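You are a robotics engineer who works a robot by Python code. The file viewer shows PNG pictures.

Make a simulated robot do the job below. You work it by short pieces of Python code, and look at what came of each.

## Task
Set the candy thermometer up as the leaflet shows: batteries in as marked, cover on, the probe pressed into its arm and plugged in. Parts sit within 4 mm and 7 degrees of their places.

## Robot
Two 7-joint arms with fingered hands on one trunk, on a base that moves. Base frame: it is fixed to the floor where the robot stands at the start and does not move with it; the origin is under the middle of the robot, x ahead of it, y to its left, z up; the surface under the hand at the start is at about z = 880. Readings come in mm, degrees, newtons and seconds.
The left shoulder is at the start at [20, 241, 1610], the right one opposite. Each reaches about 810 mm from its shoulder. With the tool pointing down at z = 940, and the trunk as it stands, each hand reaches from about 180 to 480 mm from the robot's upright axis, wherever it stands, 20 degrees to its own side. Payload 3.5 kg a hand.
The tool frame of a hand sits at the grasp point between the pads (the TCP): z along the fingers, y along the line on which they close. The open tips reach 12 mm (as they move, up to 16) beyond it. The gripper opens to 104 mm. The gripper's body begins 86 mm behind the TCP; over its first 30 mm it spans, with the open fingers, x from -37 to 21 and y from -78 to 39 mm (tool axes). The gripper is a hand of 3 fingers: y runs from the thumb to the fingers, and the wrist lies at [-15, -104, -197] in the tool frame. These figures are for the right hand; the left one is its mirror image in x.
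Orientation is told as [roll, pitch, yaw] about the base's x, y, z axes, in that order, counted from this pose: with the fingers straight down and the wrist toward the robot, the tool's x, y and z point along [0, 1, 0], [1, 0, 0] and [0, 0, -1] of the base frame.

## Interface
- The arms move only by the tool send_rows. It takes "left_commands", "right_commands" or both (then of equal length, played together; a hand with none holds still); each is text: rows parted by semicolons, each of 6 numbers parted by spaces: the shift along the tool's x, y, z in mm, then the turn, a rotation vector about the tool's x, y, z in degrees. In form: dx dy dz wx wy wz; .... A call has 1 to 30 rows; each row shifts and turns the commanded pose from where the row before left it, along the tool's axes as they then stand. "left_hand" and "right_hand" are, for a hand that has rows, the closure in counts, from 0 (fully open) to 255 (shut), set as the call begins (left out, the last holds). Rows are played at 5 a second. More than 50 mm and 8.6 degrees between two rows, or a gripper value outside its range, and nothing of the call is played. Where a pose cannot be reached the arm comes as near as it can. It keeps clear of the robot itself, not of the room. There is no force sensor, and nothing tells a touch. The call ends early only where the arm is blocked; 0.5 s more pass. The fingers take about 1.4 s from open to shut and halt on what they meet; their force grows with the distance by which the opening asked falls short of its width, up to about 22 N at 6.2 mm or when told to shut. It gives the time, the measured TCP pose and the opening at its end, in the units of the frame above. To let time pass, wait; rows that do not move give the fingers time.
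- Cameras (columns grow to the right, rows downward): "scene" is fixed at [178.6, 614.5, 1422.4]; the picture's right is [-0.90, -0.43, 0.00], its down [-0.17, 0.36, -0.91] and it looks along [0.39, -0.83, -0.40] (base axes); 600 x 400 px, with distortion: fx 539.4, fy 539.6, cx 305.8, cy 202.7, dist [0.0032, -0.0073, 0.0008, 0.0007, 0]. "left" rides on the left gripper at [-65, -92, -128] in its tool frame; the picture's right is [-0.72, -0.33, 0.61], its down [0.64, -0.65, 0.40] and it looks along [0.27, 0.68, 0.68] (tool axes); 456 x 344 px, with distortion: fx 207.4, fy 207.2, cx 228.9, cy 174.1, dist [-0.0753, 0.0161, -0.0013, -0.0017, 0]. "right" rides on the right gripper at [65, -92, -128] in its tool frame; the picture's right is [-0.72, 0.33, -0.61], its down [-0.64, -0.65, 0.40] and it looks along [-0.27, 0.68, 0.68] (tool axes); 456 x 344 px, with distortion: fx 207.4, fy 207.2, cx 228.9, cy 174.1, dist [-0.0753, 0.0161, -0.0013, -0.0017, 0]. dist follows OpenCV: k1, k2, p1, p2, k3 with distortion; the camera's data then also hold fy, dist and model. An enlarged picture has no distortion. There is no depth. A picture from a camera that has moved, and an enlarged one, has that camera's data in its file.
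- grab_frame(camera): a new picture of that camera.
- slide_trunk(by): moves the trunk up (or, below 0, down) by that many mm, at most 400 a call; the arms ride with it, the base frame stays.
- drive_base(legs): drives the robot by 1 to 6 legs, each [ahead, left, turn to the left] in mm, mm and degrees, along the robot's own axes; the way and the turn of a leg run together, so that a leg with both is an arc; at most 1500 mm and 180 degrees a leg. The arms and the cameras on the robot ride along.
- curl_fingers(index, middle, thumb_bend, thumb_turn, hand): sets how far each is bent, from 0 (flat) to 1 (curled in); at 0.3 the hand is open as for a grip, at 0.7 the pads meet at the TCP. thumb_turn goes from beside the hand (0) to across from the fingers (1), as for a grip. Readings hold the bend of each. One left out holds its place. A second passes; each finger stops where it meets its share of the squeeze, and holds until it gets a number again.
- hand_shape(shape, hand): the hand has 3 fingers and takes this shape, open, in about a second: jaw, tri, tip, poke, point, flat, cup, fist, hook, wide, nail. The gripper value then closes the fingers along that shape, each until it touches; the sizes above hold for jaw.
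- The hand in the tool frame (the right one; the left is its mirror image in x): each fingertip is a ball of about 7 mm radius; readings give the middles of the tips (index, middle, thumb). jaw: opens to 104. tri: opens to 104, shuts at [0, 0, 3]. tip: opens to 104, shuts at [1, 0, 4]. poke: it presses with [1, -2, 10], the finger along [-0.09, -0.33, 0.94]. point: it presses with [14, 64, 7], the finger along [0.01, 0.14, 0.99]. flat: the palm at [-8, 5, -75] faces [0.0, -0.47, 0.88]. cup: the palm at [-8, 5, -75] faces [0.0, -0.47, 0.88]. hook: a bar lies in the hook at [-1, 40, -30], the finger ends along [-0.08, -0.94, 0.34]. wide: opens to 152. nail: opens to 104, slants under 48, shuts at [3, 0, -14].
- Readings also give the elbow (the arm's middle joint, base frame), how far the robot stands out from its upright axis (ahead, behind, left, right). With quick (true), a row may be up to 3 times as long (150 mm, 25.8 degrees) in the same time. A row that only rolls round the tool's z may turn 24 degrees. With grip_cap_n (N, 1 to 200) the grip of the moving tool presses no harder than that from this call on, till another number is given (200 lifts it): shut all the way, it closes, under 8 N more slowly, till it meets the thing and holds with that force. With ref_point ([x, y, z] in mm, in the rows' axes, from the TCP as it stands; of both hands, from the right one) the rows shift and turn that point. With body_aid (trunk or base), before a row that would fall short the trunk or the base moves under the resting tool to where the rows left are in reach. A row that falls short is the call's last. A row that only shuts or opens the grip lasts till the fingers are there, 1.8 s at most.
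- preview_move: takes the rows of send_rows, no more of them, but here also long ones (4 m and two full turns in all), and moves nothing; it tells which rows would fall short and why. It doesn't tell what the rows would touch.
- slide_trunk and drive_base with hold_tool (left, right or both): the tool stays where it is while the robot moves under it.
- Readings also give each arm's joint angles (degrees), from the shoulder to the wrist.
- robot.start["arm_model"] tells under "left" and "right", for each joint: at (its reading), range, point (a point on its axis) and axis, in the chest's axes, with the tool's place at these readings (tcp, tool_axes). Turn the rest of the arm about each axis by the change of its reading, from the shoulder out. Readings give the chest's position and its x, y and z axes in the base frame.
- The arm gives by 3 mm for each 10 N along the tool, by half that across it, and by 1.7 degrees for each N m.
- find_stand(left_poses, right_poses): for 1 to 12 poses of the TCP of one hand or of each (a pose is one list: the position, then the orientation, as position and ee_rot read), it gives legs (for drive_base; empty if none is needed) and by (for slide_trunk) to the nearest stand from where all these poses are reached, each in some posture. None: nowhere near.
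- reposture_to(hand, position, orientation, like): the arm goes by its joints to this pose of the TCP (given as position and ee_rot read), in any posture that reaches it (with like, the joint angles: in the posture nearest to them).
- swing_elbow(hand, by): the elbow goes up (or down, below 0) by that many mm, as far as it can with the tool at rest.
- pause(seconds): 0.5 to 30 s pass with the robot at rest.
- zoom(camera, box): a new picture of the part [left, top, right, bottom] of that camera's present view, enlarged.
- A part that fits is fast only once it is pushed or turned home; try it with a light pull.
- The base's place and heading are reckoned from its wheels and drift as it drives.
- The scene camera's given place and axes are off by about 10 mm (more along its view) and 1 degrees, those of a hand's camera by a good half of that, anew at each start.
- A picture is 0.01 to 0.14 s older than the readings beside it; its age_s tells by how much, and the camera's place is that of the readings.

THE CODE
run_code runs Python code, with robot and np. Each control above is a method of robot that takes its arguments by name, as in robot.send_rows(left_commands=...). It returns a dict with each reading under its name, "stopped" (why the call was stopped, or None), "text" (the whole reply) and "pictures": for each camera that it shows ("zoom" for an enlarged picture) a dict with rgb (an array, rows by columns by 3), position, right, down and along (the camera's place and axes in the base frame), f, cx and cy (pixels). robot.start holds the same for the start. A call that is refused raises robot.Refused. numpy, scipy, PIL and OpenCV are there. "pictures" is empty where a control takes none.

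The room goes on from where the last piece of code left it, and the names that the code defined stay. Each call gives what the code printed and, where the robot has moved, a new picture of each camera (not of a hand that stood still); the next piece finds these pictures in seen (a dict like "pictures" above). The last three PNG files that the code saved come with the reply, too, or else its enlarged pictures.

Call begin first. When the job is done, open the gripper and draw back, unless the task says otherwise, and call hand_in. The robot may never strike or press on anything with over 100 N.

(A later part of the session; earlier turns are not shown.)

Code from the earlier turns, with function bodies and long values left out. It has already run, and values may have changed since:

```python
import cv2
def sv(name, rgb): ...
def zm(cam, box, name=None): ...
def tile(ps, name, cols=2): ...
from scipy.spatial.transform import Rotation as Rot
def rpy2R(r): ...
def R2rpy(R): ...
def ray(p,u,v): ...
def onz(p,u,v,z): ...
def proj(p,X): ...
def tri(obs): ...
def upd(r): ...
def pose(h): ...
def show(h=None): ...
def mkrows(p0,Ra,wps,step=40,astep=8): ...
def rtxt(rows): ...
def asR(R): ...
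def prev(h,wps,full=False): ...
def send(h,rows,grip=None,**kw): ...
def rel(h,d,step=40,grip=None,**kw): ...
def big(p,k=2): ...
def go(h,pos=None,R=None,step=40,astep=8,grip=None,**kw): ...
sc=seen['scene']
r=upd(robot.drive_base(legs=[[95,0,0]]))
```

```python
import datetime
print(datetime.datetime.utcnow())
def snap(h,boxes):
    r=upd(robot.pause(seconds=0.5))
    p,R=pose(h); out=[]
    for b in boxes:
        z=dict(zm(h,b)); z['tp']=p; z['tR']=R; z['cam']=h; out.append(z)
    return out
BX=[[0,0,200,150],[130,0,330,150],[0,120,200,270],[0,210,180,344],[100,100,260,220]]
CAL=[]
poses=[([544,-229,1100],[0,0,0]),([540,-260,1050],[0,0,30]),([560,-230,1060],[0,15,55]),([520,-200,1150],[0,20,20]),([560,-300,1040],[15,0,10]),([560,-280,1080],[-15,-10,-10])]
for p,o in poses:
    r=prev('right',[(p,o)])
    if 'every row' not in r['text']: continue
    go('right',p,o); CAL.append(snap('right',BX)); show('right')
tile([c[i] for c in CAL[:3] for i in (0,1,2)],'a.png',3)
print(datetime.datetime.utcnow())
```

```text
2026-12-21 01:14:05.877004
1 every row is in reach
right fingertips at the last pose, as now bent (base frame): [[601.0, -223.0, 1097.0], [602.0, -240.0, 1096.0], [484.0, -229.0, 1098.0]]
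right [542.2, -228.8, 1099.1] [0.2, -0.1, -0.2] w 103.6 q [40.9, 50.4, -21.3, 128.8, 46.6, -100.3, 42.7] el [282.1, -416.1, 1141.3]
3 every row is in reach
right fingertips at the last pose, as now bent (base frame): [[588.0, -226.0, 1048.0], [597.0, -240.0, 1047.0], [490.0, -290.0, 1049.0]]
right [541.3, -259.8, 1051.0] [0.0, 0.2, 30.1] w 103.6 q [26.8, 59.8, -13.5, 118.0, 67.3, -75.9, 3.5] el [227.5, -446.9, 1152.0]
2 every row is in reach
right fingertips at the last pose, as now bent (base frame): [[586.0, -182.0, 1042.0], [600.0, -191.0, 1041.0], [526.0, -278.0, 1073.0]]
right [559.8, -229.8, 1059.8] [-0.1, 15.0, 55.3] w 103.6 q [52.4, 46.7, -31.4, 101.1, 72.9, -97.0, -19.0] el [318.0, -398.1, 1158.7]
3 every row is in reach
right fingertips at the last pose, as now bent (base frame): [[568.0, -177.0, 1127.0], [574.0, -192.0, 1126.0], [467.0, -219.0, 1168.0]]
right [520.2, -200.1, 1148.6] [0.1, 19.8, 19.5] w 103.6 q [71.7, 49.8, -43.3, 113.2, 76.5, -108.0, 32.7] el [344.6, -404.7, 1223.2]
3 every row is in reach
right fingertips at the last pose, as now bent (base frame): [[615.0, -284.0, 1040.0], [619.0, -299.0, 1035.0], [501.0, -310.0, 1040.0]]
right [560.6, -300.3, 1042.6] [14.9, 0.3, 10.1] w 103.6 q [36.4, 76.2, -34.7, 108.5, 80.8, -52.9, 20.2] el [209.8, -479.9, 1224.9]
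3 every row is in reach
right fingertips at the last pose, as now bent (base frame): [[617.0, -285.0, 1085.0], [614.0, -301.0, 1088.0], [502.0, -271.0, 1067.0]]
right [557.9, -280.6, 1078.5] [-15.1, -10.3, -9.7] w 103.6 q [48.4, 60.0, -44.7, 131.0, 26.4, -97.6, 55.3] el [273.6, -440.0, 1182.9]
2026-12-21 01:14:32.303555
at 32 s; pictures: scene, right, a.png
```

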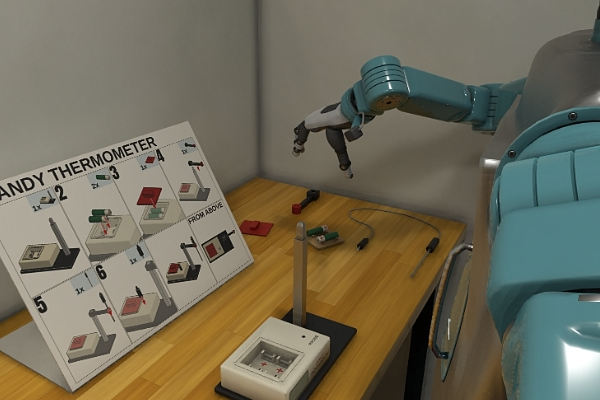

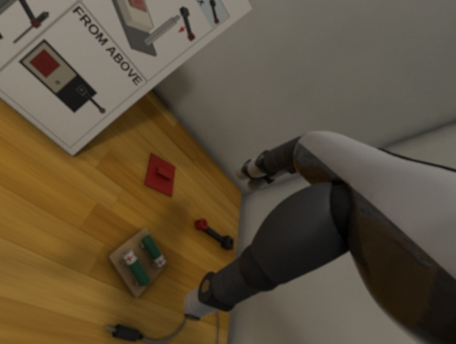

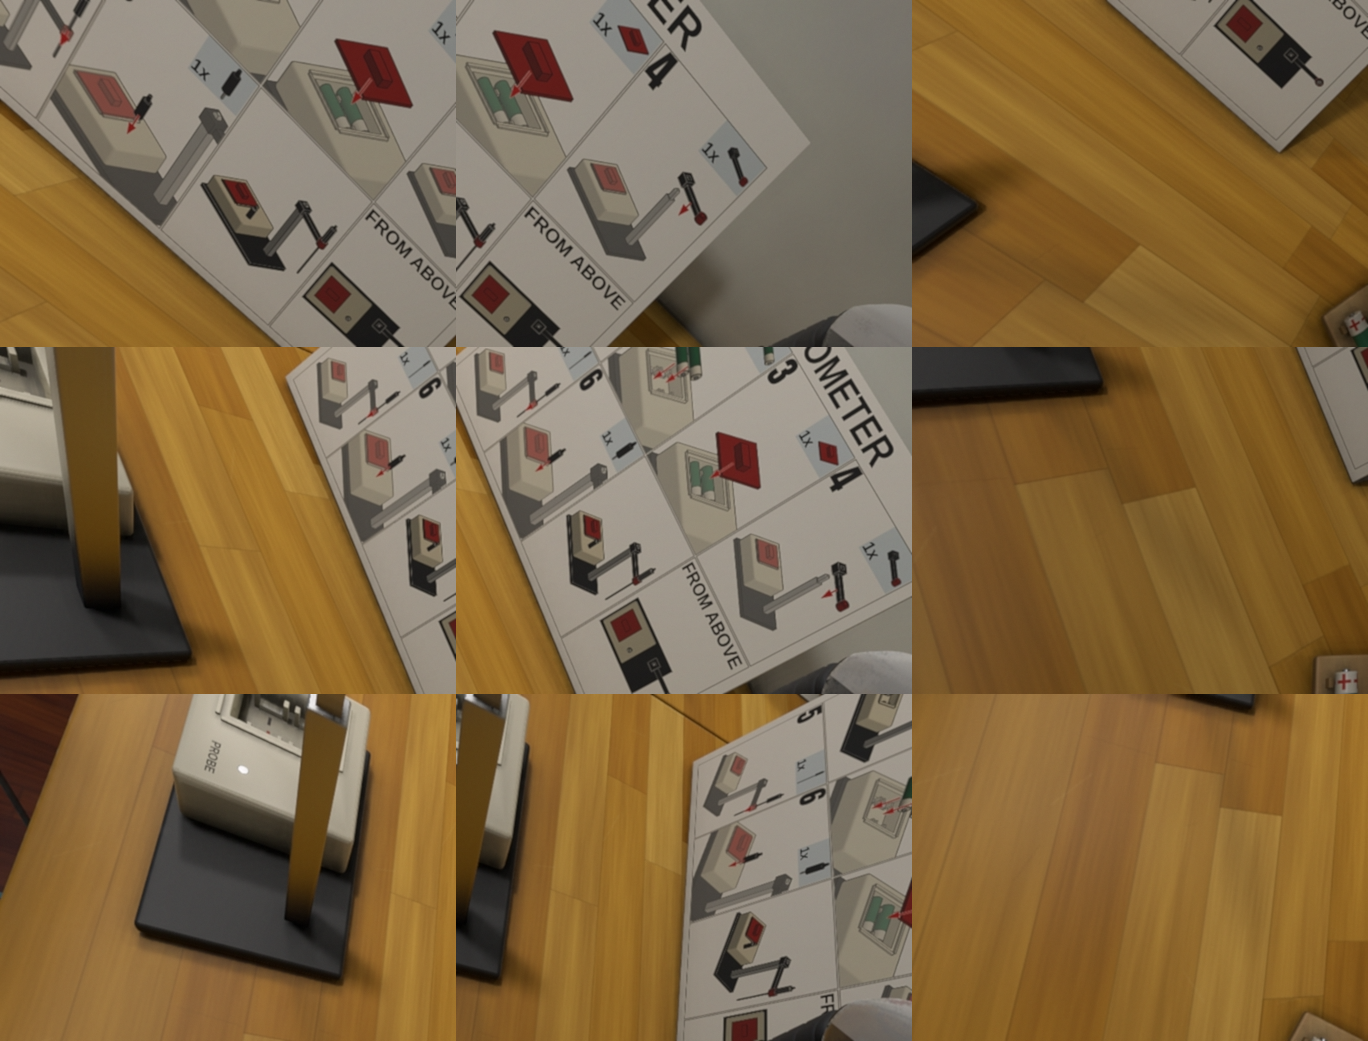

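```python
poses=[([600,-300,1040],[0,0,-35]),([560,-300,1020],[0,0,80]),([560,-250,1000],[0,10,35]),([560,-250,1100],[0,-20,20])]
for p,o in poses:
    r=prev('right',[(p,o)])
    if 'every row' not in r['text']: continue
    go('right',p,o); CAL.append(snap('right',BX)); show('right')
SCZ=[dict(zm('scene',b),cam='scene') for b in [[0,140,150,290],[100,120,260,270],[30,260,200,400],[130,230,300,360],[280,220,450,340],[130,300,260,400]]]
sc=seen['scene']
print(tri([(sc,189,121),(CAL[0][1],810-456,143)]))
print(tri([(sc,254,262),(CAL[0][2],1281-912,152)]))
print(tri([(sc,73,392),(CAL[1][0],286,378-347),(CAL[2][1],692-456,762-694)]))
```

```text
2 every row is in reach
right fingertips at the last pose, as now bent (base frame): [[652.0, -328.0, 1037.0], [643.0, -342.0, 1036.0], [552.0, -266.0, 1039.0]]
right [599.8, -300.5, 1040.0] [0.0, 0.1, -35.2] w 103.6 q [48.7, 52.5, -40.0, 111.6, 32.4, -98.6, 70.3] el [295.4, -416.9, 1156.3]
8 every row is in reach
right fingertips at the last pose, as now bent (base frame): [[565.0, -241.0, 1017.0], [582.0, -243.0, 1016.0], [551.0, -357.0, 1019.0]]
right [559.7, -298.3, 1020.3] [0.1, 0.0, 80.2] w 103.6 q [50.4, 57.9, -37.3, 82.3, 100.6, -85.2, -66.4] el [284.4, -434.9, 1180.3]
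4 every row is in reach
right fingertips at the last pose, as now bent (base frame): [[604.0, -214.0, 987.0], [615.0, -227.0, 986.0], [513.0, -285.0, 1009.0]]
right [560.4, -248.2, 1000.8] [-0.2, 9.9, 35.0] w 103.6 q [46.8, 59.3, -42.5, 106.0, 69.2, -72.7, 0.6] el [274.1, -439.9, 1175.3]
3 every row is in reach
right fingertips at the last pose, as now bent (base frame): [[611.0, -228.0, 1117.0], [618.0, -244.0, 1116.0], [510.0, -271.0, 1078.0]]
right [561.2, -251.3, 1100.4] [0.0, -19.7, 20.1] w 103.6 q [30.1, 82.4, -29.8, 128.5, 53.5, -40.6, 35.4] el [186.2, -486.8, 1247.6]
(array([ 813.54, -198.52, 1146.89]), [1.38, 1.38])
(array([ 666.37, -185.59,  877.11]), [7.97, 7.97])
(array([697.03, 240.43, 886.11]), [11.32, 8.67, 2.7])
at 43 s; pictures: scene, right, 132_zoom.png, 133_zoom.png, 134_zoom.png
```

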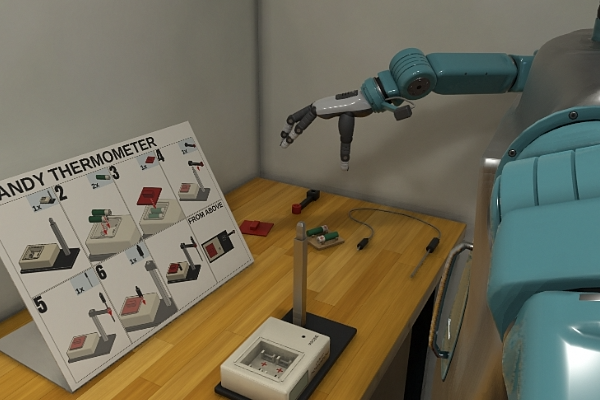

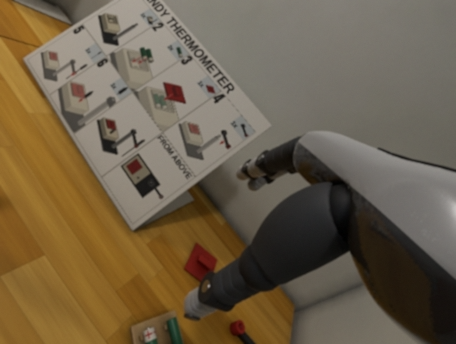

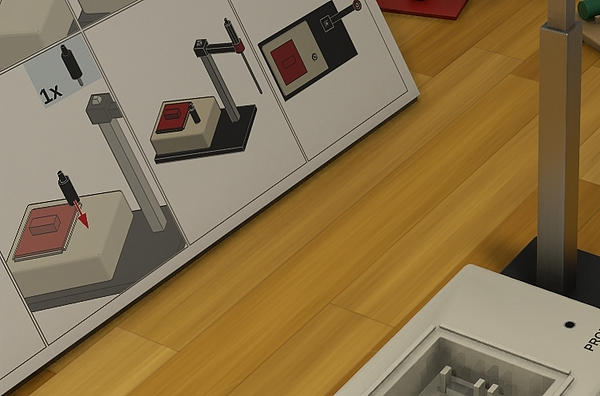

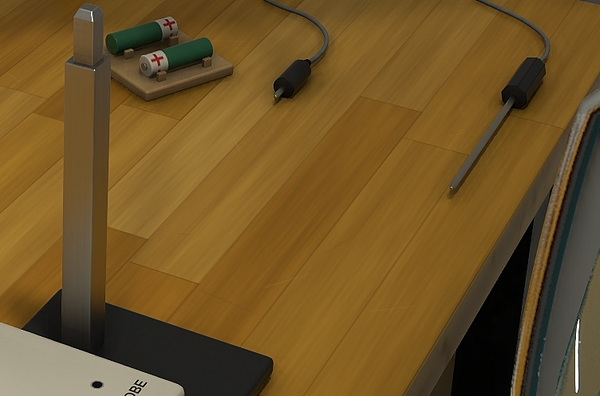

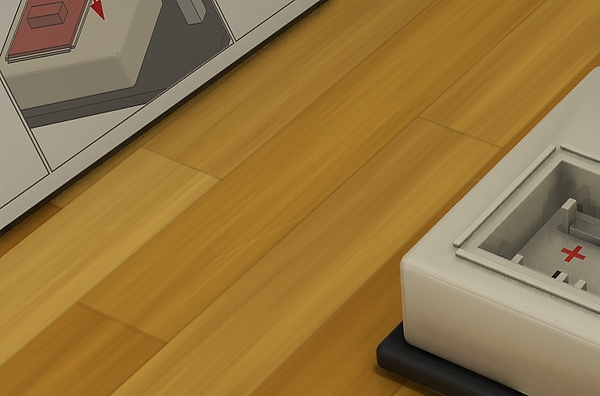

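```python
for k,c in enumerate(CAL):
    for z in c: z['view']=k
for z in SCZ: z['view']=-1
ALL=[z for c in CAL for z in c]+SCZ
# corrections: hand cam: 6-vector in tool frame; scene: 6-vector in base frame
COR={'right':np.zeros(6),'left':np.zeros(6),'scene':np.zeros(6)}
def fix(p,cor=None,dv=None):
    cam=p['cam']; c=COR[cam] if cor is None else cor
    M=np.stack([p['right'],p['down'],p['along']],1).astype(float)
    U,_,Vt=np.linalg.svd(M); M=U@Vt
    o=np.array(p['position'],float)
    T=np.eye(3) if cam=='scene' else p['tR']
    o=o+T@c[:3]; M=Rot.from_rotvec(T@np.radians(c[3:])).as_matrix()@M
    if dv is not None:
        o=o+dv[:3]; M=Rot.from_rotvec(np.radians(dv[3:])).as_matrix()@M
    q=dict(p); q['position']=o; q['right'],q['down'],q['along']=M.T
    return q
def pj(p,X):
    X=np.atleast_2d(X)-p['position']; z=X@p['along']
    if p.get('dist') is not None: return proj(p,X+p['position'])
    return np.stack([p['cx']+p['f']*(X@p['right'])/z,p['cy']+p.get('fy',p['f'])*(X@p['down'])/z],1)
def rect(p,O,A,B,w,h,s=1.0):
    gx,gy=np.meshgrid(np.arange(w)*s,np.arange(h)*s)
    X=O+gx.reshape(-1,1)*A+gy.reshape(-1,1)*B
    uv=pj(p,X).reshape(h,w,2).astype(np.float32)
    ok=((X-p['position'])@p['along']>10).reshape(h,w)
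    H,W=p['rgb'].shape[:2]
    ok&=(uv[...,0]>1)&(uv[...,0]<W-2)&(uv[...,1]>1)&(uv[...,1]<H-2)
    im=cv2.remap(np.asarray(p['rgb']),uv[...,0],uv[...,1],cv2.INTER_CUBIC); im[~ok]=0
    return im,ok
BR=np.array([666,-186,880.]);BL=np.array([697,240,880.]);TR=np.array([813,-198,1147.])
LA=(BR-BL)/np.linalg.norm(BR-BL); LB=BR-TR; LB-=LA*(LB@LA); LH=np.linalg.norm(LB); LB/=LH; LO=BL-LB*LH
ims=[rect(fix(z),LO,LA,LB,430,305)[0] for z in [CAL[0][0],CAL[1][1],CAL[2][1],CAL[3][1],CAL[8][1],CAL[9][0],SCZ[0],SCZ[1],SCZ[2]]]
tile(ims,'a.png',3)
```

```text
at 43 s; pictures: a.png
```

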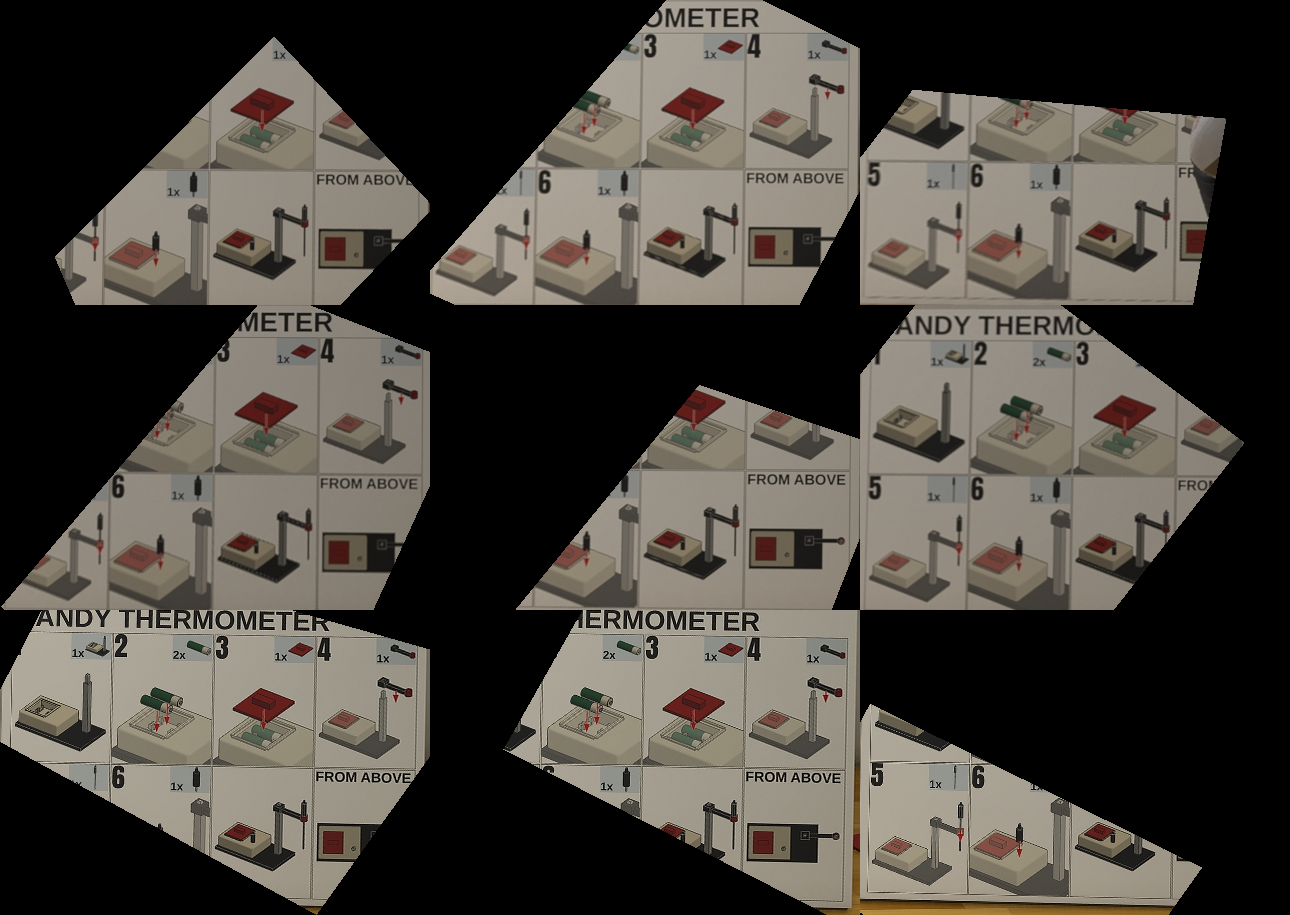

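```python
from scipy.optimize import least_squares
from scipy.sparse import lil_matrix
def prep(im,ok):
    g=cv2.cvtColor(im,cv2.COLOR_RGB2GRAY).astype(np.float32)
    m=ok.astype(np.float32)
    b=cv2.GaussianBlur(g*m,(0,0),7)/(cv2.GaussianBlur(m,(0,0),7)+1e-6)
    return cv2.GaussianBlur(((g-b)/(b+5))*m,(0,0),1.0)
def tracks(views,O,A,B,w,h,s=1.0,hw=13,sr=16,thr=0.85,maxc=60,mask=None,DV=None):
    F=[fix(z,dv=None if DV is None else DV.get(z['view'])) for z in views]
    RR=[rect(f,O,A,B,w,h,s) for f in F]
    G=[prep(*r) for r in RR]
    OK=[cv2.erode(r[1].astype(np.uint8),np.ones((2*hw+5,2*hw+5),np.uint8),borderValue=0) for r in RR]
    taken=np.zeros((h,w),np.uint8); out=[]
    if mask is not None: taken[~mask]=1
    for i in np.argsort([-o.sum() for o in OK]):
        m=OK[i]*(1-taken)
        if m.sum()<50: continue
        cs=cv2.goodFeaturesToTrack(G[i],maxc,0.05,14,mask=m,blockSize=9)
        if cs is None: continue
        for x,y in cs[:,0].astype(int):
            T=G[i][y-hw:y+hw+1,x-hw:x+hw+1]; ob=[]
            for j in range(len(views)):
                if not OK[j][y,x]: continue
                x0,y0=max(0,x-hw-sr),max(0,y-hw-sr)
                C=cv2.matchTemplate(G[j][y0:y+hw+sr+1,x0:x+hw+sr+1],T,cv2.TM_CCOEFF_NORMED)
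                _,mx,_,(a,b)=cv2.minMaxLoc(C)
                if mx<thr or a==0 or b==0 or a==C.shape[1]-1 or b==C.shape[0]-1: continue
                if not OK[j][y0+b+hw,x0+a+hw]: continue
                Hs=np.array([[C[b,a-1]-2*mx+C[b,a+1],(C[b+1,a+1]+C[b-1,a-1]-C[b+1,a-1]-C[b-1,a+1])/4],[0,C[b-1,a]-2*mx+C[b+1,a]]]);Hs[1,0]=Hs[0,1]
                if np.linalg.eigvalsh(Hs).max()>-0.015: continue
                d=-np.linalg.solve(Hs,[(C[b,a+1]-C[b,a-1])/2,(C[b+1,a]-C[b-1,a])/2])
                X=O+(x0+a+hw+d[0])*s*A+(y0+b+hw+d[1])*s*B
                ob.append((j,pj(F[j],X)[0]))
            if len(set(views[j]['view'] for j,_ in ob))>=3:
                out.append((O+x*s*A+y*s*B,ob)); cv2.circle(taken,(int(x),int(y)),12,1,-1)
    return out
def BA(views,TRK,cams,sp=0.3,sa=0.08):
    vids=sorted(set(z['view'] for z in views if z['view']>=0)); vi={v:k for k,v in enumerate(vids)}
    nc=6*len(cams); nv=6*len(vids)
    oj=np.array([j for X,ob in TRK for j,_ in ob]); op=np.array([k for k,(X,ob) in enumerate(TRK) for _ in ob]); uv=np.array([u for X,ob in TRK for _,u in ob])
    idx=[np.where(oj==j)[0] for j in range(len(views))]
    def res(x):
        P=x[nc+nv:].reshape(-1,3); r=np.zeros((len(oj),2))
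        for j,z in enumerate(views):
            if len(idx[j])==0: continue
            c=x[6*cams.index(z['cam']):][:6] if z['cam'] in cams else None
            f=fix(z,c,None if z['view']<0 else x[nc+6*vi[z['view']]:][:6])
            r[idx[j]]=(pj(f,P[op[idx[j]]])-uv[idx[j]])/0.4
        return np.r_[r.ravel(),(x[:nc].reshape(-1,6)/[10,10,10,1,1,1]).ravel(),(x[nc:nc+nv].reshape(-1,6)/[sp,sp,sp,sa,sa,sa]).ravel()]
    x0=np.r_[np.concatenate([COR[c] for c in cams]),np.zeros(nv),np.array([t[0] for t in TRK]).ravel()]
    J=lil_matrix((2*len(oj)+nc+nv,len(x0)),dtype=int)
    for k in range(len(oj)):
        z=views[oj[k]]
        if z['cam'] in cams: a=6*cams.index(z['cam']); J[2*k:2*k+2,a:a+6]=1
        if z['view']>=0: a=nc+6*vi[z['view']]; J[2*k:2*k+2,a:a+6]=1
        a=nc+nv+3*op[k]; J[2*k:2*k+2,a:a+3]=1
    for k in range(nc+nv): J[2*len(oj)+k,k]=1
    from scipy.optimize._numdiff import approx_derivative, group_columns
    import scipy.sparse as sps, scipy.sparse.linalg as spl
    Jc=J.tocsc(); grp=group_columns(Jc); x=x0.copy(); no=2*len(oj)
    for it in range(14):
        r=res(x); e=np.linalg.norm(r[:no].reshape(-1,2),axis=1); cs=max(1.5,20*0.5**it)
        w=np.r_[np.repeat(1/(1+(e/cs)**2),2),np.ones(nc+nv)]
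        Jm=approx_derivative(res,x,method='2-point',abs_step=1e-4,sparsity=(Jc,grp))
        Hm=(Jm.T@sps.diags(w)@Jm+1e-6*sps.eye(len(x))).tocsc()
        x=x-spl.spsolve(Hm,Jm.T@(w*r))
    r=res(x); e=np.linalg.norm(r[:no].reshape(-1,2),axis=1)*0.4
    cov=np.linalg.inv(Hm.toarray())
    print('obs',len(oj),'median px',np.median(e).round(2),'90%',np.percentile(e,90).round(2))
    for k,c in enumerate(cams): COR[c]=x[6*k:6*k+6].copy(); print(c,COR[c],'+-',np.sqrt(np.diag(cov)[6*k:6*k+6]))
    DV={v:x[nc+6*vi[v]:][:6] for v in vids}
    return x[nc+nv:].reshape(-1,3),DV
TO=np.array([340,-520,880.]);TA=np.array([1.,0,0]);TB=np.array([0,1.,0])
T1=tracks(ALL,LO,LA,LB,430,305); print(len(T1))
P,DV=BA(ALL,T1,['right','scene'])
for v in DV: print(v,DV[v])
```

```text
code19:16: RuntimeWarning: overflow encountered in scalar negative
  for i in np.argsort([-o.sum() for o in OK]):
183
obs 1471 median px 0.09 90% 0.22
right [4.04 8.92 0.36 0.13 0.2  0.2 ] +- [0.42 0.34 0.66 0.06 0.07 0.11]
scene [-10.79  -6.08   4.43  -0.25   1.04   0.61] +- [2.33 2.49 1.7  0.08 0.1  0.14]
0 [-0.37 -0.17 -0.34 -0.05  0.17 -0.01]
1 [ 0.19 -0.4   0.66  0.07 -0.12 -0.09]
2 [ 0.08 -0.17 -0.49 -0.06  0.1  -0.01]
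3 [-0.1   0.03 -0.03  0.04  0.09  0.03]
4 [-0.07 -0.07 -0.13  0.04  0.04 -0.04]
5 [ 0.41 -0.16 -0.04 -0.1  -0.09 -0.04]
6 [-0.01  0.3   0.15  0.06 -0.03  0.06]
7 [-0.   -0.08 -0.01 -0.    0.01  0.01]
8 [ 0.16  0.49 -0.13  0.08 -0.05  0.05]
9 [-0.29  0.24  0.35 -0.09 -0.1  -0.02]
at 43 s; pictures: none, as the robot has not moved
```

```python
c=np.median(P,0); n=np.linalg.svd(P-P.mean(0))[2][2]
for _ in range(3):
    d=(P-c)@n; k=np.abs(d-np.median(d))<1.0; c=P[k].mean(0); n=np.linalg.svd(P[k]-c)[2][2]
print(c,n,np.std((P[k]-c)@n),k.sum())
LA2=LA-n*(LA@n); LA2/=np.linalg.norm(LA2); LB2=LB-n*(LB@n); LB2-=LA2*(LB2@LA2); LB2/=np.linalg.norm(LB2); LO2=LO-n*((LO-c)@n)
T1=tracks(ALL,LO2,LA2,LB2,430,305,sr=4,DV=DV)
T2=tracks(ALL,TO,TA,TB,420,760,sr=6,thr=0.8,hw=15,DV=DV); print(len(T1),len(T2))
P,DV=BA(ALL,T1+T2,['right','scene'],sp=0.4,sa=0.12)
Q=P[len(T1):]; print(np.percentile(Q[:,2],[10,25,50,75,90]))
k=np.abs(Q[:,2]-np.median(Q[:,2]))<1.5
print(np.linalg.lstsq(np.c_[Q[k,:2]-[550,-200],np.ones(k.sum())],Q[k,2],rcond=None)[0]*[1000,1000,1])
for v in DV: print(v,DV[v])
```

```text
[731.6   -2.59 992.77] [-0.86  0.07  0.5 ] 0.10597338242824114 183
138 62
obs 1728 median px 0.09 90% 0.27
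right [4.53 8.78 0.35 0.13 0.15 0.25] +- [0.42 0.36 0.73 0.07 0.07 0.13]
scene [-8.68 -2.88  3.75 -0.35  1.08  0.44] +- [2.17 2.46 1.6  0.07 0.08 0.13]
[881.94 882.13 884.5  891.51 919.39]
[ -7.78  -8.31 884.31]
0 [-0.4  -0.31 -0.47 -0.02  0.14  0.02]
1 [ 0.26 -0.3   0.81  0.06 -0.09 -0.09]
2 [ 0.44 -0.27 -1.22 -0.01  0.08  0.04]
3 [-0.24  0.08  0.02  0.07  0.08  0.01]
4 [ 0.04 -0.02 -0.09  0.05  0.06 -0.05]
5 [ 0.46 -0.19  0.13 -0.1  -0.07 -0.03]
6 [-0.26  0.51  0.4   0.02 -0.03 -0.01]
7 [-0.32 -0.44 -0.01 -0.03 -0.   -0.  ]
8 [ 0.33  0.61 -0.1   0.05 -0.03  0.04]
9 [-0.29  0.33  0.53 -0.11 -0.09 -0.01]
at 43 s; pictures: none, as the robot has not moved
```

```python
CAMN={'right':(np.array([65,-92,-128.]),),'left':(np.array([-65,-92,-128.]),)}
def full(cam):
    r=robot.grab_frame(camera=cam); p=dict(r['pictures'][cam]); p['cam']=cam
    if cam!='scene':
        upd(r); p['tp'],p['tR']=pose(cam)
    return p
def zat(cam,X,half=30):
    f=full(cam); u,v=pj(fix(f),np.array(X,float))[0]
    H,W=f['rgb'].shape[:2]; hv=half*H/W
    u=np.clip(u,half,W-half); v=np.clip(v,hv,H-hv)
    z=dict(zm(cam,[round(u-half),round(v-hv),round(u+half),round(v+hv)])); z['cam']=cam
    if cam!='scene': z['tp'],z['tR']=f['tp'],f['tR']
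    return fix(z)
def ortho(p,c,z,half=50,s=0.125,grid=10):
    # image up = +x, left = +y
    n=int(2*half/s); O=np.array([c[0]+half,c[1]+half,z],float)
    im,ok=rect(p,O,np.array([0,-1.,0]),np.array([-1.,0,0]),n,n,s); im=im.copy()
    if grid:
        ov=im.copy()
        for g in np.arange(np.ceil((c[1]-half)/grid)*grid,c[1]+half,grid):
            u=int(round((O[1]-g)/s)); cv2.line(ov,(u,0),(u,n),(0,255,255),1); cv2.putText(im,'%d'%g,(u+2,12),0,0.4,(255,255,255),1); cv2.putText(ov,'%d'%g,(u+2,12),0,0.4,(255,255,255),1)
        for g in np.arange(np.ceil((c[0]-half)/grid)*grid,c[0]+half,grid):
            v=int(round((O[0]-g)/s)); cv2.line(ov,(0,v),(n,v),(0,255,255),1); cv2.putText(im,'%d'%g,(2,v-2),0,0.4,(255,255,255),1); cv2.putText(ov,'%d'%g,(2,v-2),0,0.4,(255,255,255),1)
        im=cv2.addWeighted(im,0.75,ov,0.25,0)
    return im
def gam(im,g=0.6): return (255*(np.asarray(im)/255.)**g).astype(np.uint8)
def settle(t=0.5): return upd(robot.pause(seconds=t))
B=[580,-322,895]
go('right',[620,-370,990],[0,10,0]); settle(); b1=zat('right',B,55); show('right')
go('right',[530,-320,980],[0,0,20]); settle(); b2=zat('right',B,55)
b3=zat('scene',B,50)
sv('a.png',big(b1)); sv('b.png',big(b2)); sv('c.png',big(b3))
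```

```text
right [618.6, -372.8, 987.7] [0.1, 10.0, -0.2] w 103.6 q [48.0, 58.5, -39.2, 85.8, 59.6, -71.0, 16.7] el [277.5, -439.8, 1175.2]
at 47 s; pictures: scene, right, a.png, b.png, c.png
```

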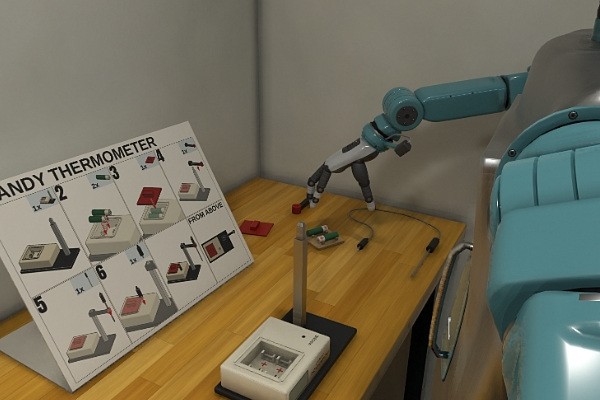

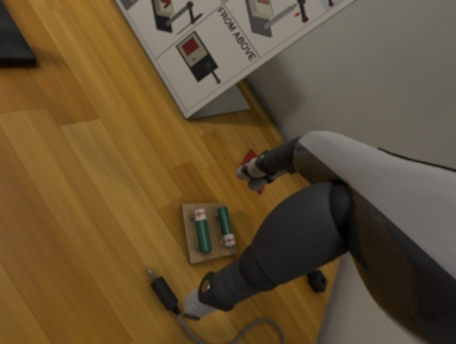

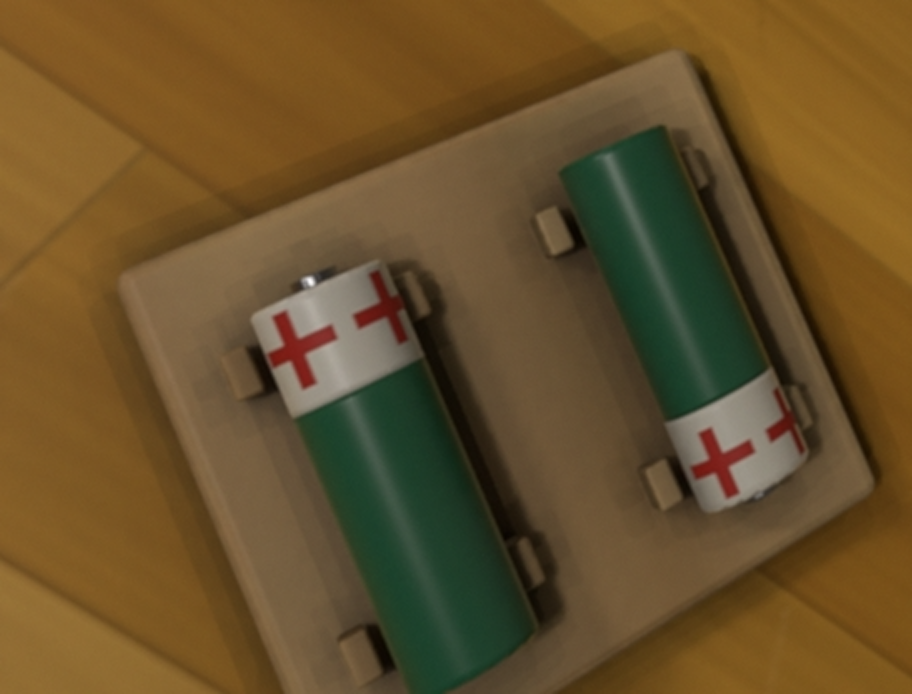

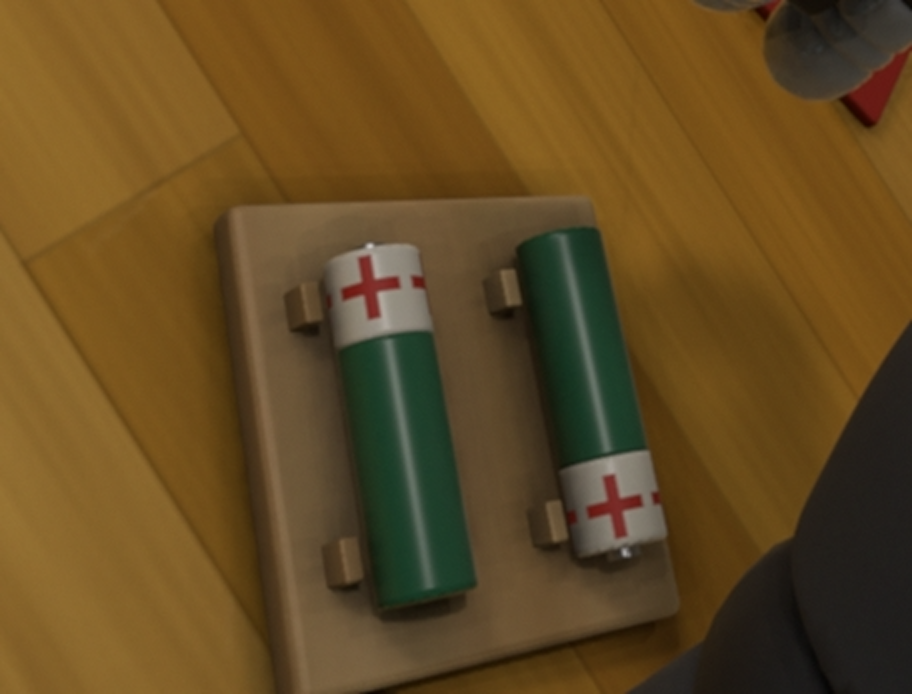

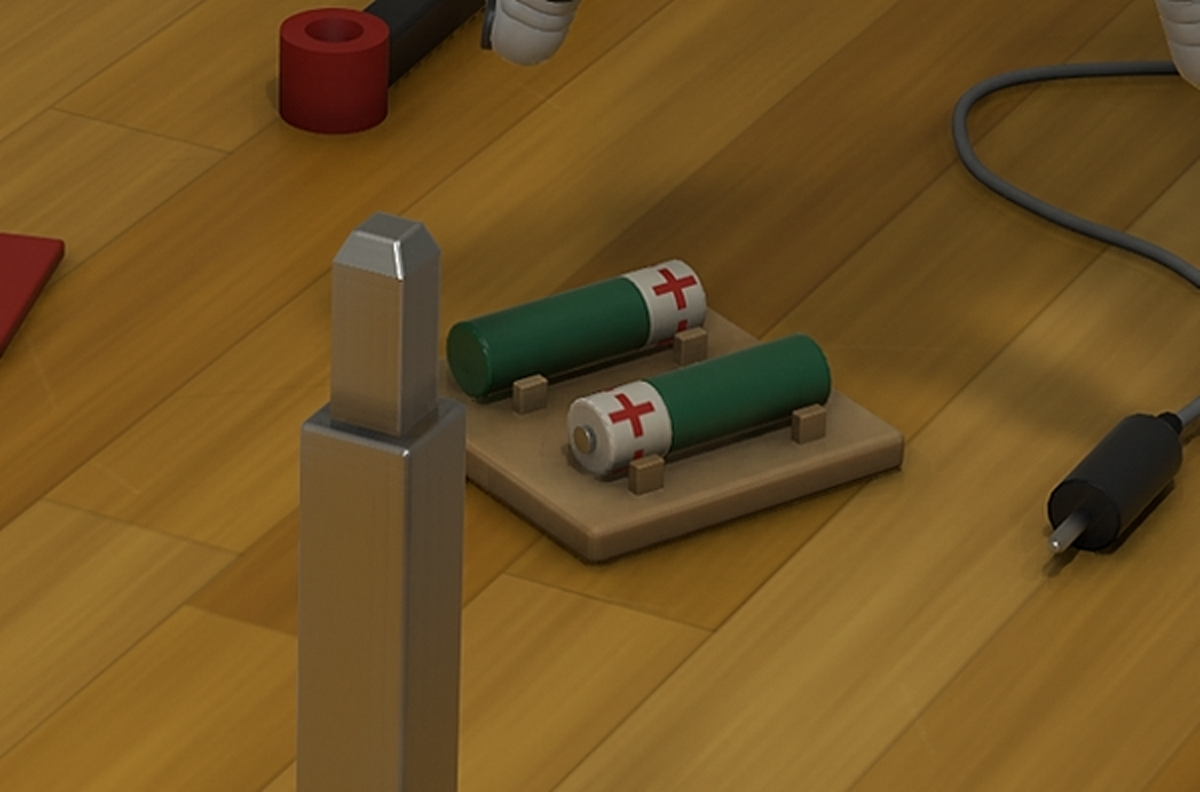

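```python
def T2x(*obs): 
    X,e=tri([(p,(u+.5)/2-.5,(v+.5)/2-.5) for p,u,v in obs]); return X.round(1),e
print('A+',T2x((b1,300,350),(b2,370,287),(b3,631,412)))
print('B+',T2x((b1,722,462),(b2,614,506),(b3,675,288)))
print('blk A1',T2x((b1,243,372),(b2,310,305),(b3,646,462)))
print('blk A2',T2x((b1,360,654),(b2,348,561),(b3,809,410)))
print('blk B1',T2x((b1,552,230),(b2,510,290),(b3,530,381)))
print('blk B2',T2x((b1,660,483),(b2,553,522),(b3,690,334)))
print('corner',T2x((b1,126,280),(b2,236,210),(b3,594,530)))
print('nubA',T2x((b1,314,274),(b3,583,438)))
tile([ortho(b1,B,896,45,0.15),ortho(b2,B,896,45,0.15)],'a.png')
```

```text
A+ (array([ 568.2, -306.8,  901.2]), [0.59, 0.7, 0.24])
B+ (array([ 581.8, -356.1,  900.8]), [0.49, 0.56, 0.37])
blk A1 (array([ 563.5, -303.9,  893.6]), [0.45, 0.68, 0.35])
blk A2 (array([ 545.5, -334.8,  893.9]), [0.59, 0.83, 0.51])
blk B1 (array([ 594.5, -321.6,  894. ]), [0.29, 0.46, 0.27])
blk B2 (array([ 576.6, -352.7,  893.7]), [0.35, 0.64, 0.4])
corner (array([ 565.6, -286.6,  887.9]), [0.61, 0.72, 0.2])
nubA (array([ 575.7, -302.9,  896.2]), [0.3, 0.3])
at 47 s; pictures: a.png
```

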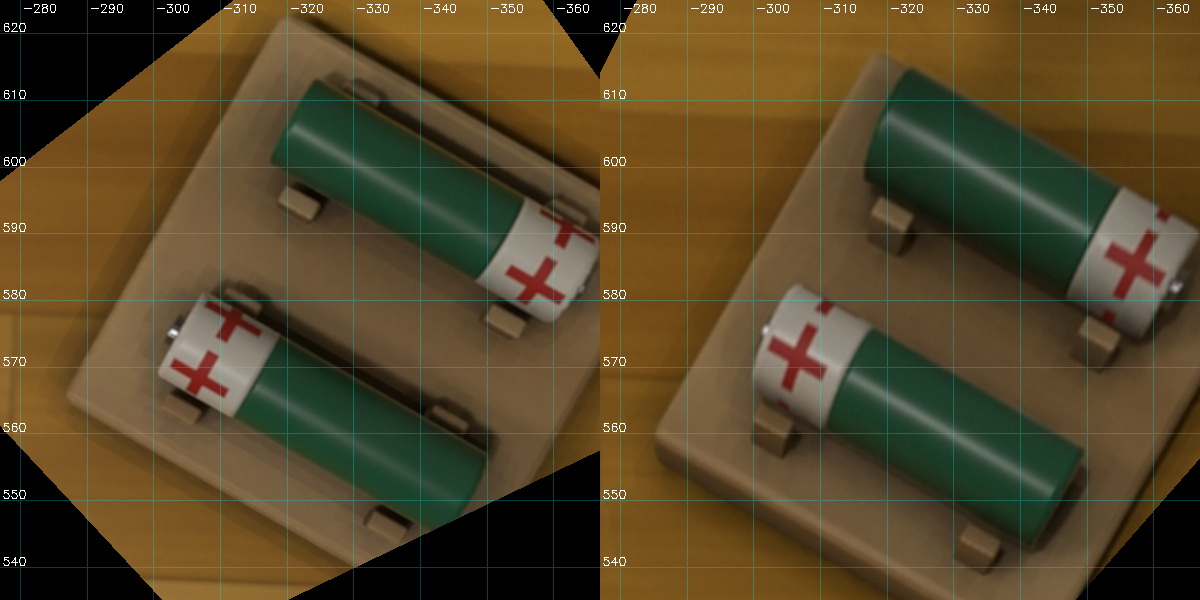

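```python
C=[485,85,915]
r=prev('right',[([530,-250,1140],[0,0,10]),([520,-50,1150],[0,0,20]),([520,60,1140],[0,0,10])])
go('right',[530,-250,1140],[0,0,10]); go('right',[530,-50,1150],[0,0,20]); show('right')
settle(); c0=zat('right',C,60); sv('a.png',big(c0))
```

```text
9 every row is in reach
right fingertips at the last pose, as now bent (base frame): [[577.0, 76.0, 1138.0], [581.0, 60.0, 1138.0], [463.0, 50.0, 1139.0]]
right [531.6, -49.6, 1151.3] [-0.1, 0.2, 20.1] w 103.6 q [72.7, 32.8, -51.8, 125.1, 55.2, -102.2, 52.8] el [391.5, -331.8, 1202.0]
at 50 s; pictures: scene, right, a.png
```

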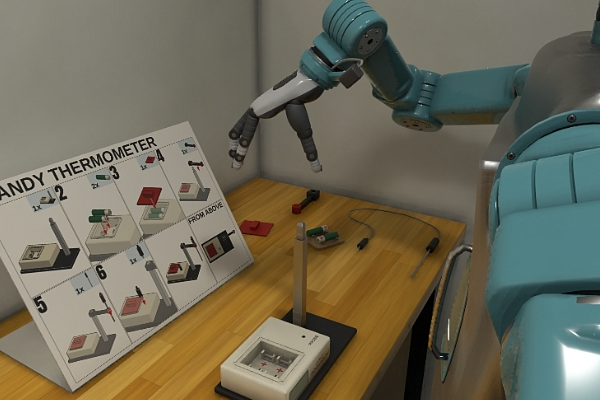

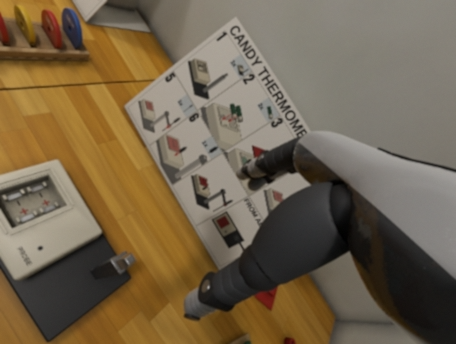

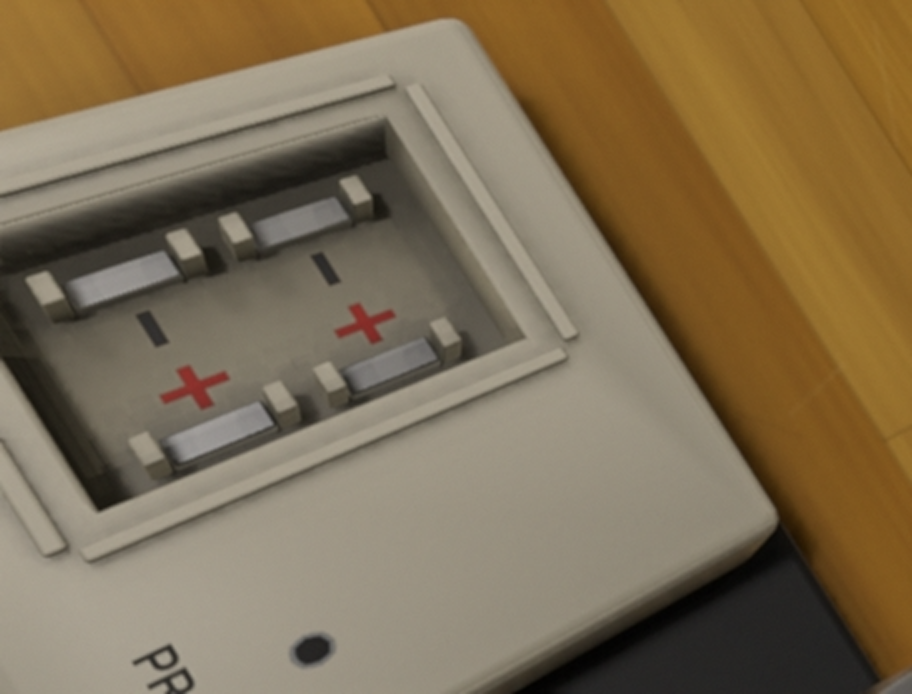

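```python
pt0=zat('right',[487,-25,1070],30); sk0=zat('right',[450,40,925],30)
go('right',[540,70,1140],[0,0,0]); go('right',[555,50,1020],[0,5,0]); settle(); show('right')
c1=zat('right',C,70); sv('a.png',big(c1)); sk1=zat('right',[450,40,925],30)
go('right',[490,110,1010],[0,0,20]); settle(); show('right')
c2=zat('right',C,70); sv('b.png',big(c2))
c3=zat('scene',C,50); sv('c.png',big(c3))
```

```text
right [554.3, 52.1, 1019.5] [0.4, 4.7, 0.3] w 103.6 q [84.2, 15.7, -91.3, 104.4, 47.6, -87.8, 89.9] el [432.7, -246.3, 1233.4]
right [489.4, 107.4, 1009.3] [0.0, -0.1, 19.8] w 103.6 q [82.2, 10.9, -95.4, 113.6, 39.3, -84.6, 86.5] el [435.6, -216.2, 1223.0]
at 55 s; pictures: scene, right, a.png, b.png, c.png
```

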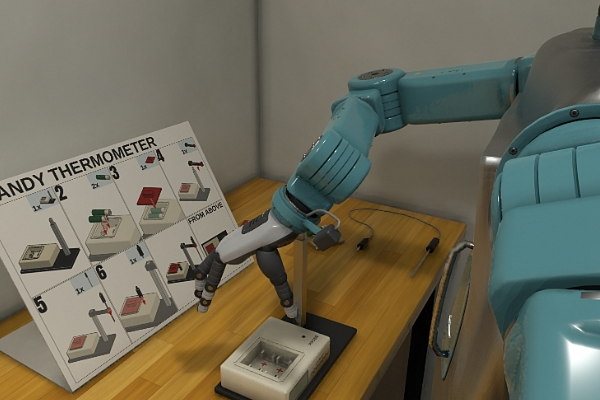

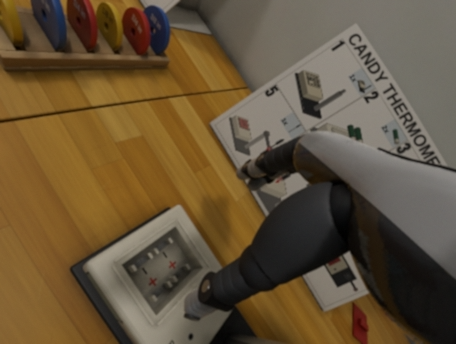

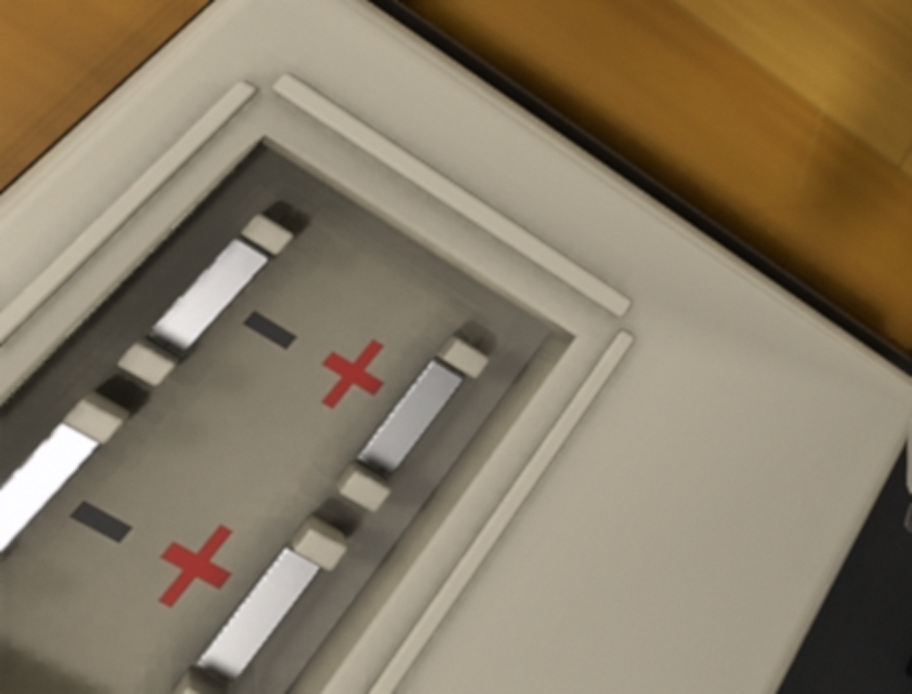

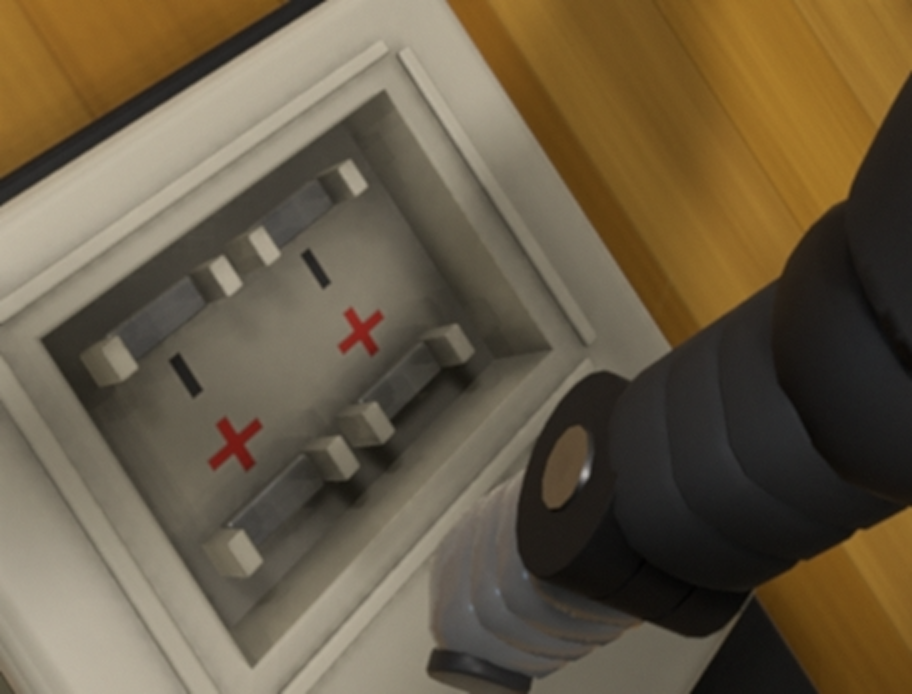

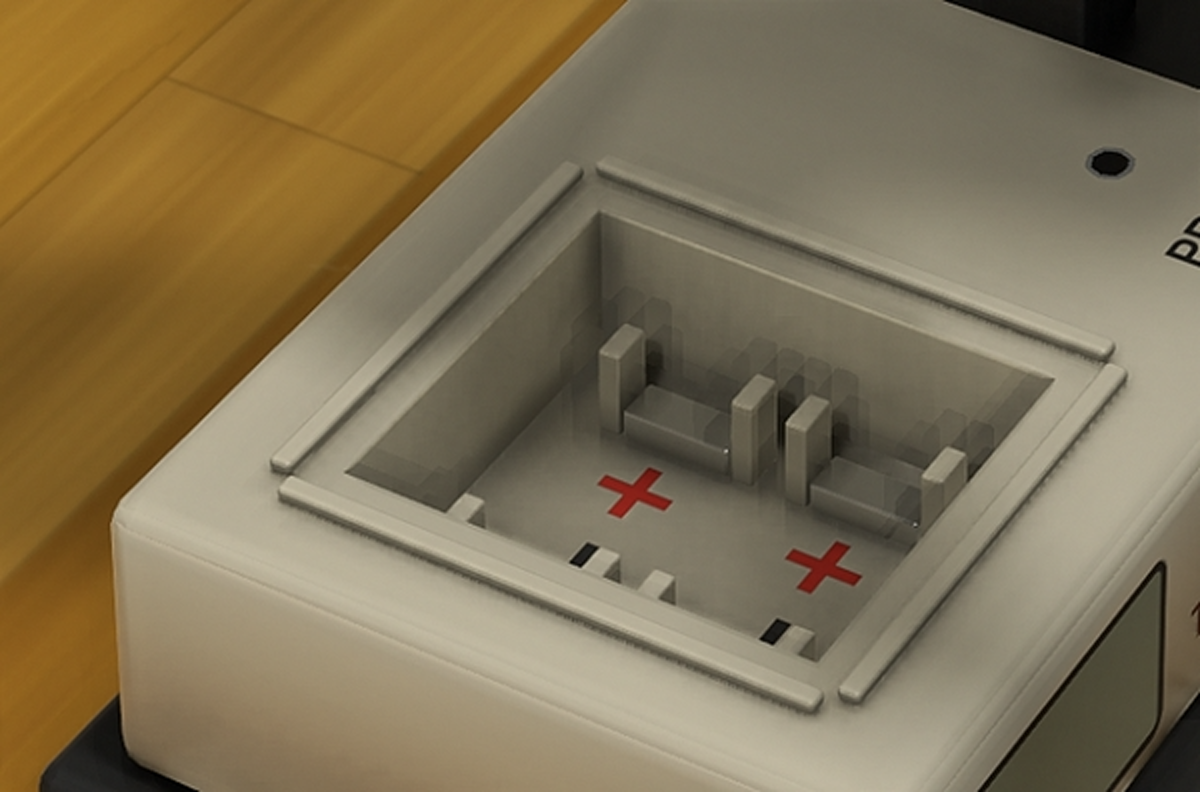

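```python
print('+far',T2x((c0,364,323),(c1,352,374),(c2,361,331),(c3,635,492)))
print('+near',T2x((c0,194,387),(c1,196,566),(c2,235,444),(c3,824,567)))
print('-far',T2x((c0,326,268),(c1,270,329),(c2,316,268)))
print('-near',T2x((c0,151,328),(c1,101,522),(c2,186,375)))
print('corner far,left',T2x((c0,386,117),(c1,264,137),(c2,386,91),(c3,343,474)))
print('corner far,right',T2x((c0,526,337),(c1,576,337),(c2,552,349),(c3,600,210)))
print('corner near,right',T2x((c0,99,512),(c2,253,667),(c3,1056,379)))
print('corner near,left',T2x((c2,39,339),(c3,817,661)))
print('clip + 1',T2x((c0,443,334),(c1,464,357),(c2,455,343),(c3,622,339)))
print('clip + 2',T2x((c0,329,379),(c1,365,490),(c2,373,423),(c3,754,390)))
print('clip + 3',T2x((c0,279,398),(c1,321,543),(c2,338,457),(c3,809,411)))
print('clip + 4',T2x((c0,147,450),(c2,239,552),(c3,944,464)))
print('clip - 1',T2x((c0,356,191),(c1,267,235),(c2,350,178)))
print('clip - 4',T2x((c0,45,288),(c2,117,359)))
print('socket',T2x((c0,313,650),(c3,1110,163)))
print('bar+far',T2x((c0,392,364),(c1,411,415),(c3,685,415)))
print('rim',T2x((c0,414,88),(c1,282,82),(c2,406,52),(c3,281,463)))
tile([ortho(c0,[480,82],922,50,0.16),ortho(c2,[480,82],922,50,0.16)],'a.png')
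```

```text
+far (array([473.3,  96.6, 912.8]), [0.52, 0.61, 1.96, 1.11])
+near (array([447.8,  97.6, 912.8]), [0.56, 0.68, 1.96, 1.03])
-far (array([473.6, 110.2, 909.6]), [1.01, 0.86, 0.86])
-near (array([447.7, 111.2, 910.2]), [0.94, 0.88, 0.86])
corner far,left (array([492.2, 128.3, 932.1]), [0.55, 0.4, 1.82, 1.26])
corner far,right (array([490.1,  75.4, 932.2]), [0.63, 0.73, 2.16, 1.23])
corner near,right (array([428.4,  78.2, 932.8]), [0.92, 1.69, 0.98])
corner near,left (array([429.3, 132.6, 935.5]), [0.99, 0.99])
clip + 1 (array([481.2,  85.7, 923.3]), [0.6, 0.52, 2.51, 1.67])
clip + 2 (array([463.1,  86.3, 923.3]), [0.67, 0.62, 2.63, 1.6])
clip + 3 (array([455.9,  86.7, 923.2]), [0.58, 0.77, 2.5, 1.5])
clip + 4 (array([437.5,  87.7, 923.6]), [1.17, 2.31, 1.46])
clip - 1 (array([483.1, 119.6, 919.6]), [1.1, 0.94, 0.87])
clip - 4 (array([438.9, 122. , 919.7]), [0.87, 0.87])
socket (array([440.4,  39.9, 933.6]), [0.19, 0.19])
bar+far (array([473.1,  85.6, 917. ]), [0.31, 0.44, 0.36])
rim (array([498.6, 131.6, 933.7]), [0.52, 0.45, 1.8, 1.1])
at 55 s; pictures: a.png
```

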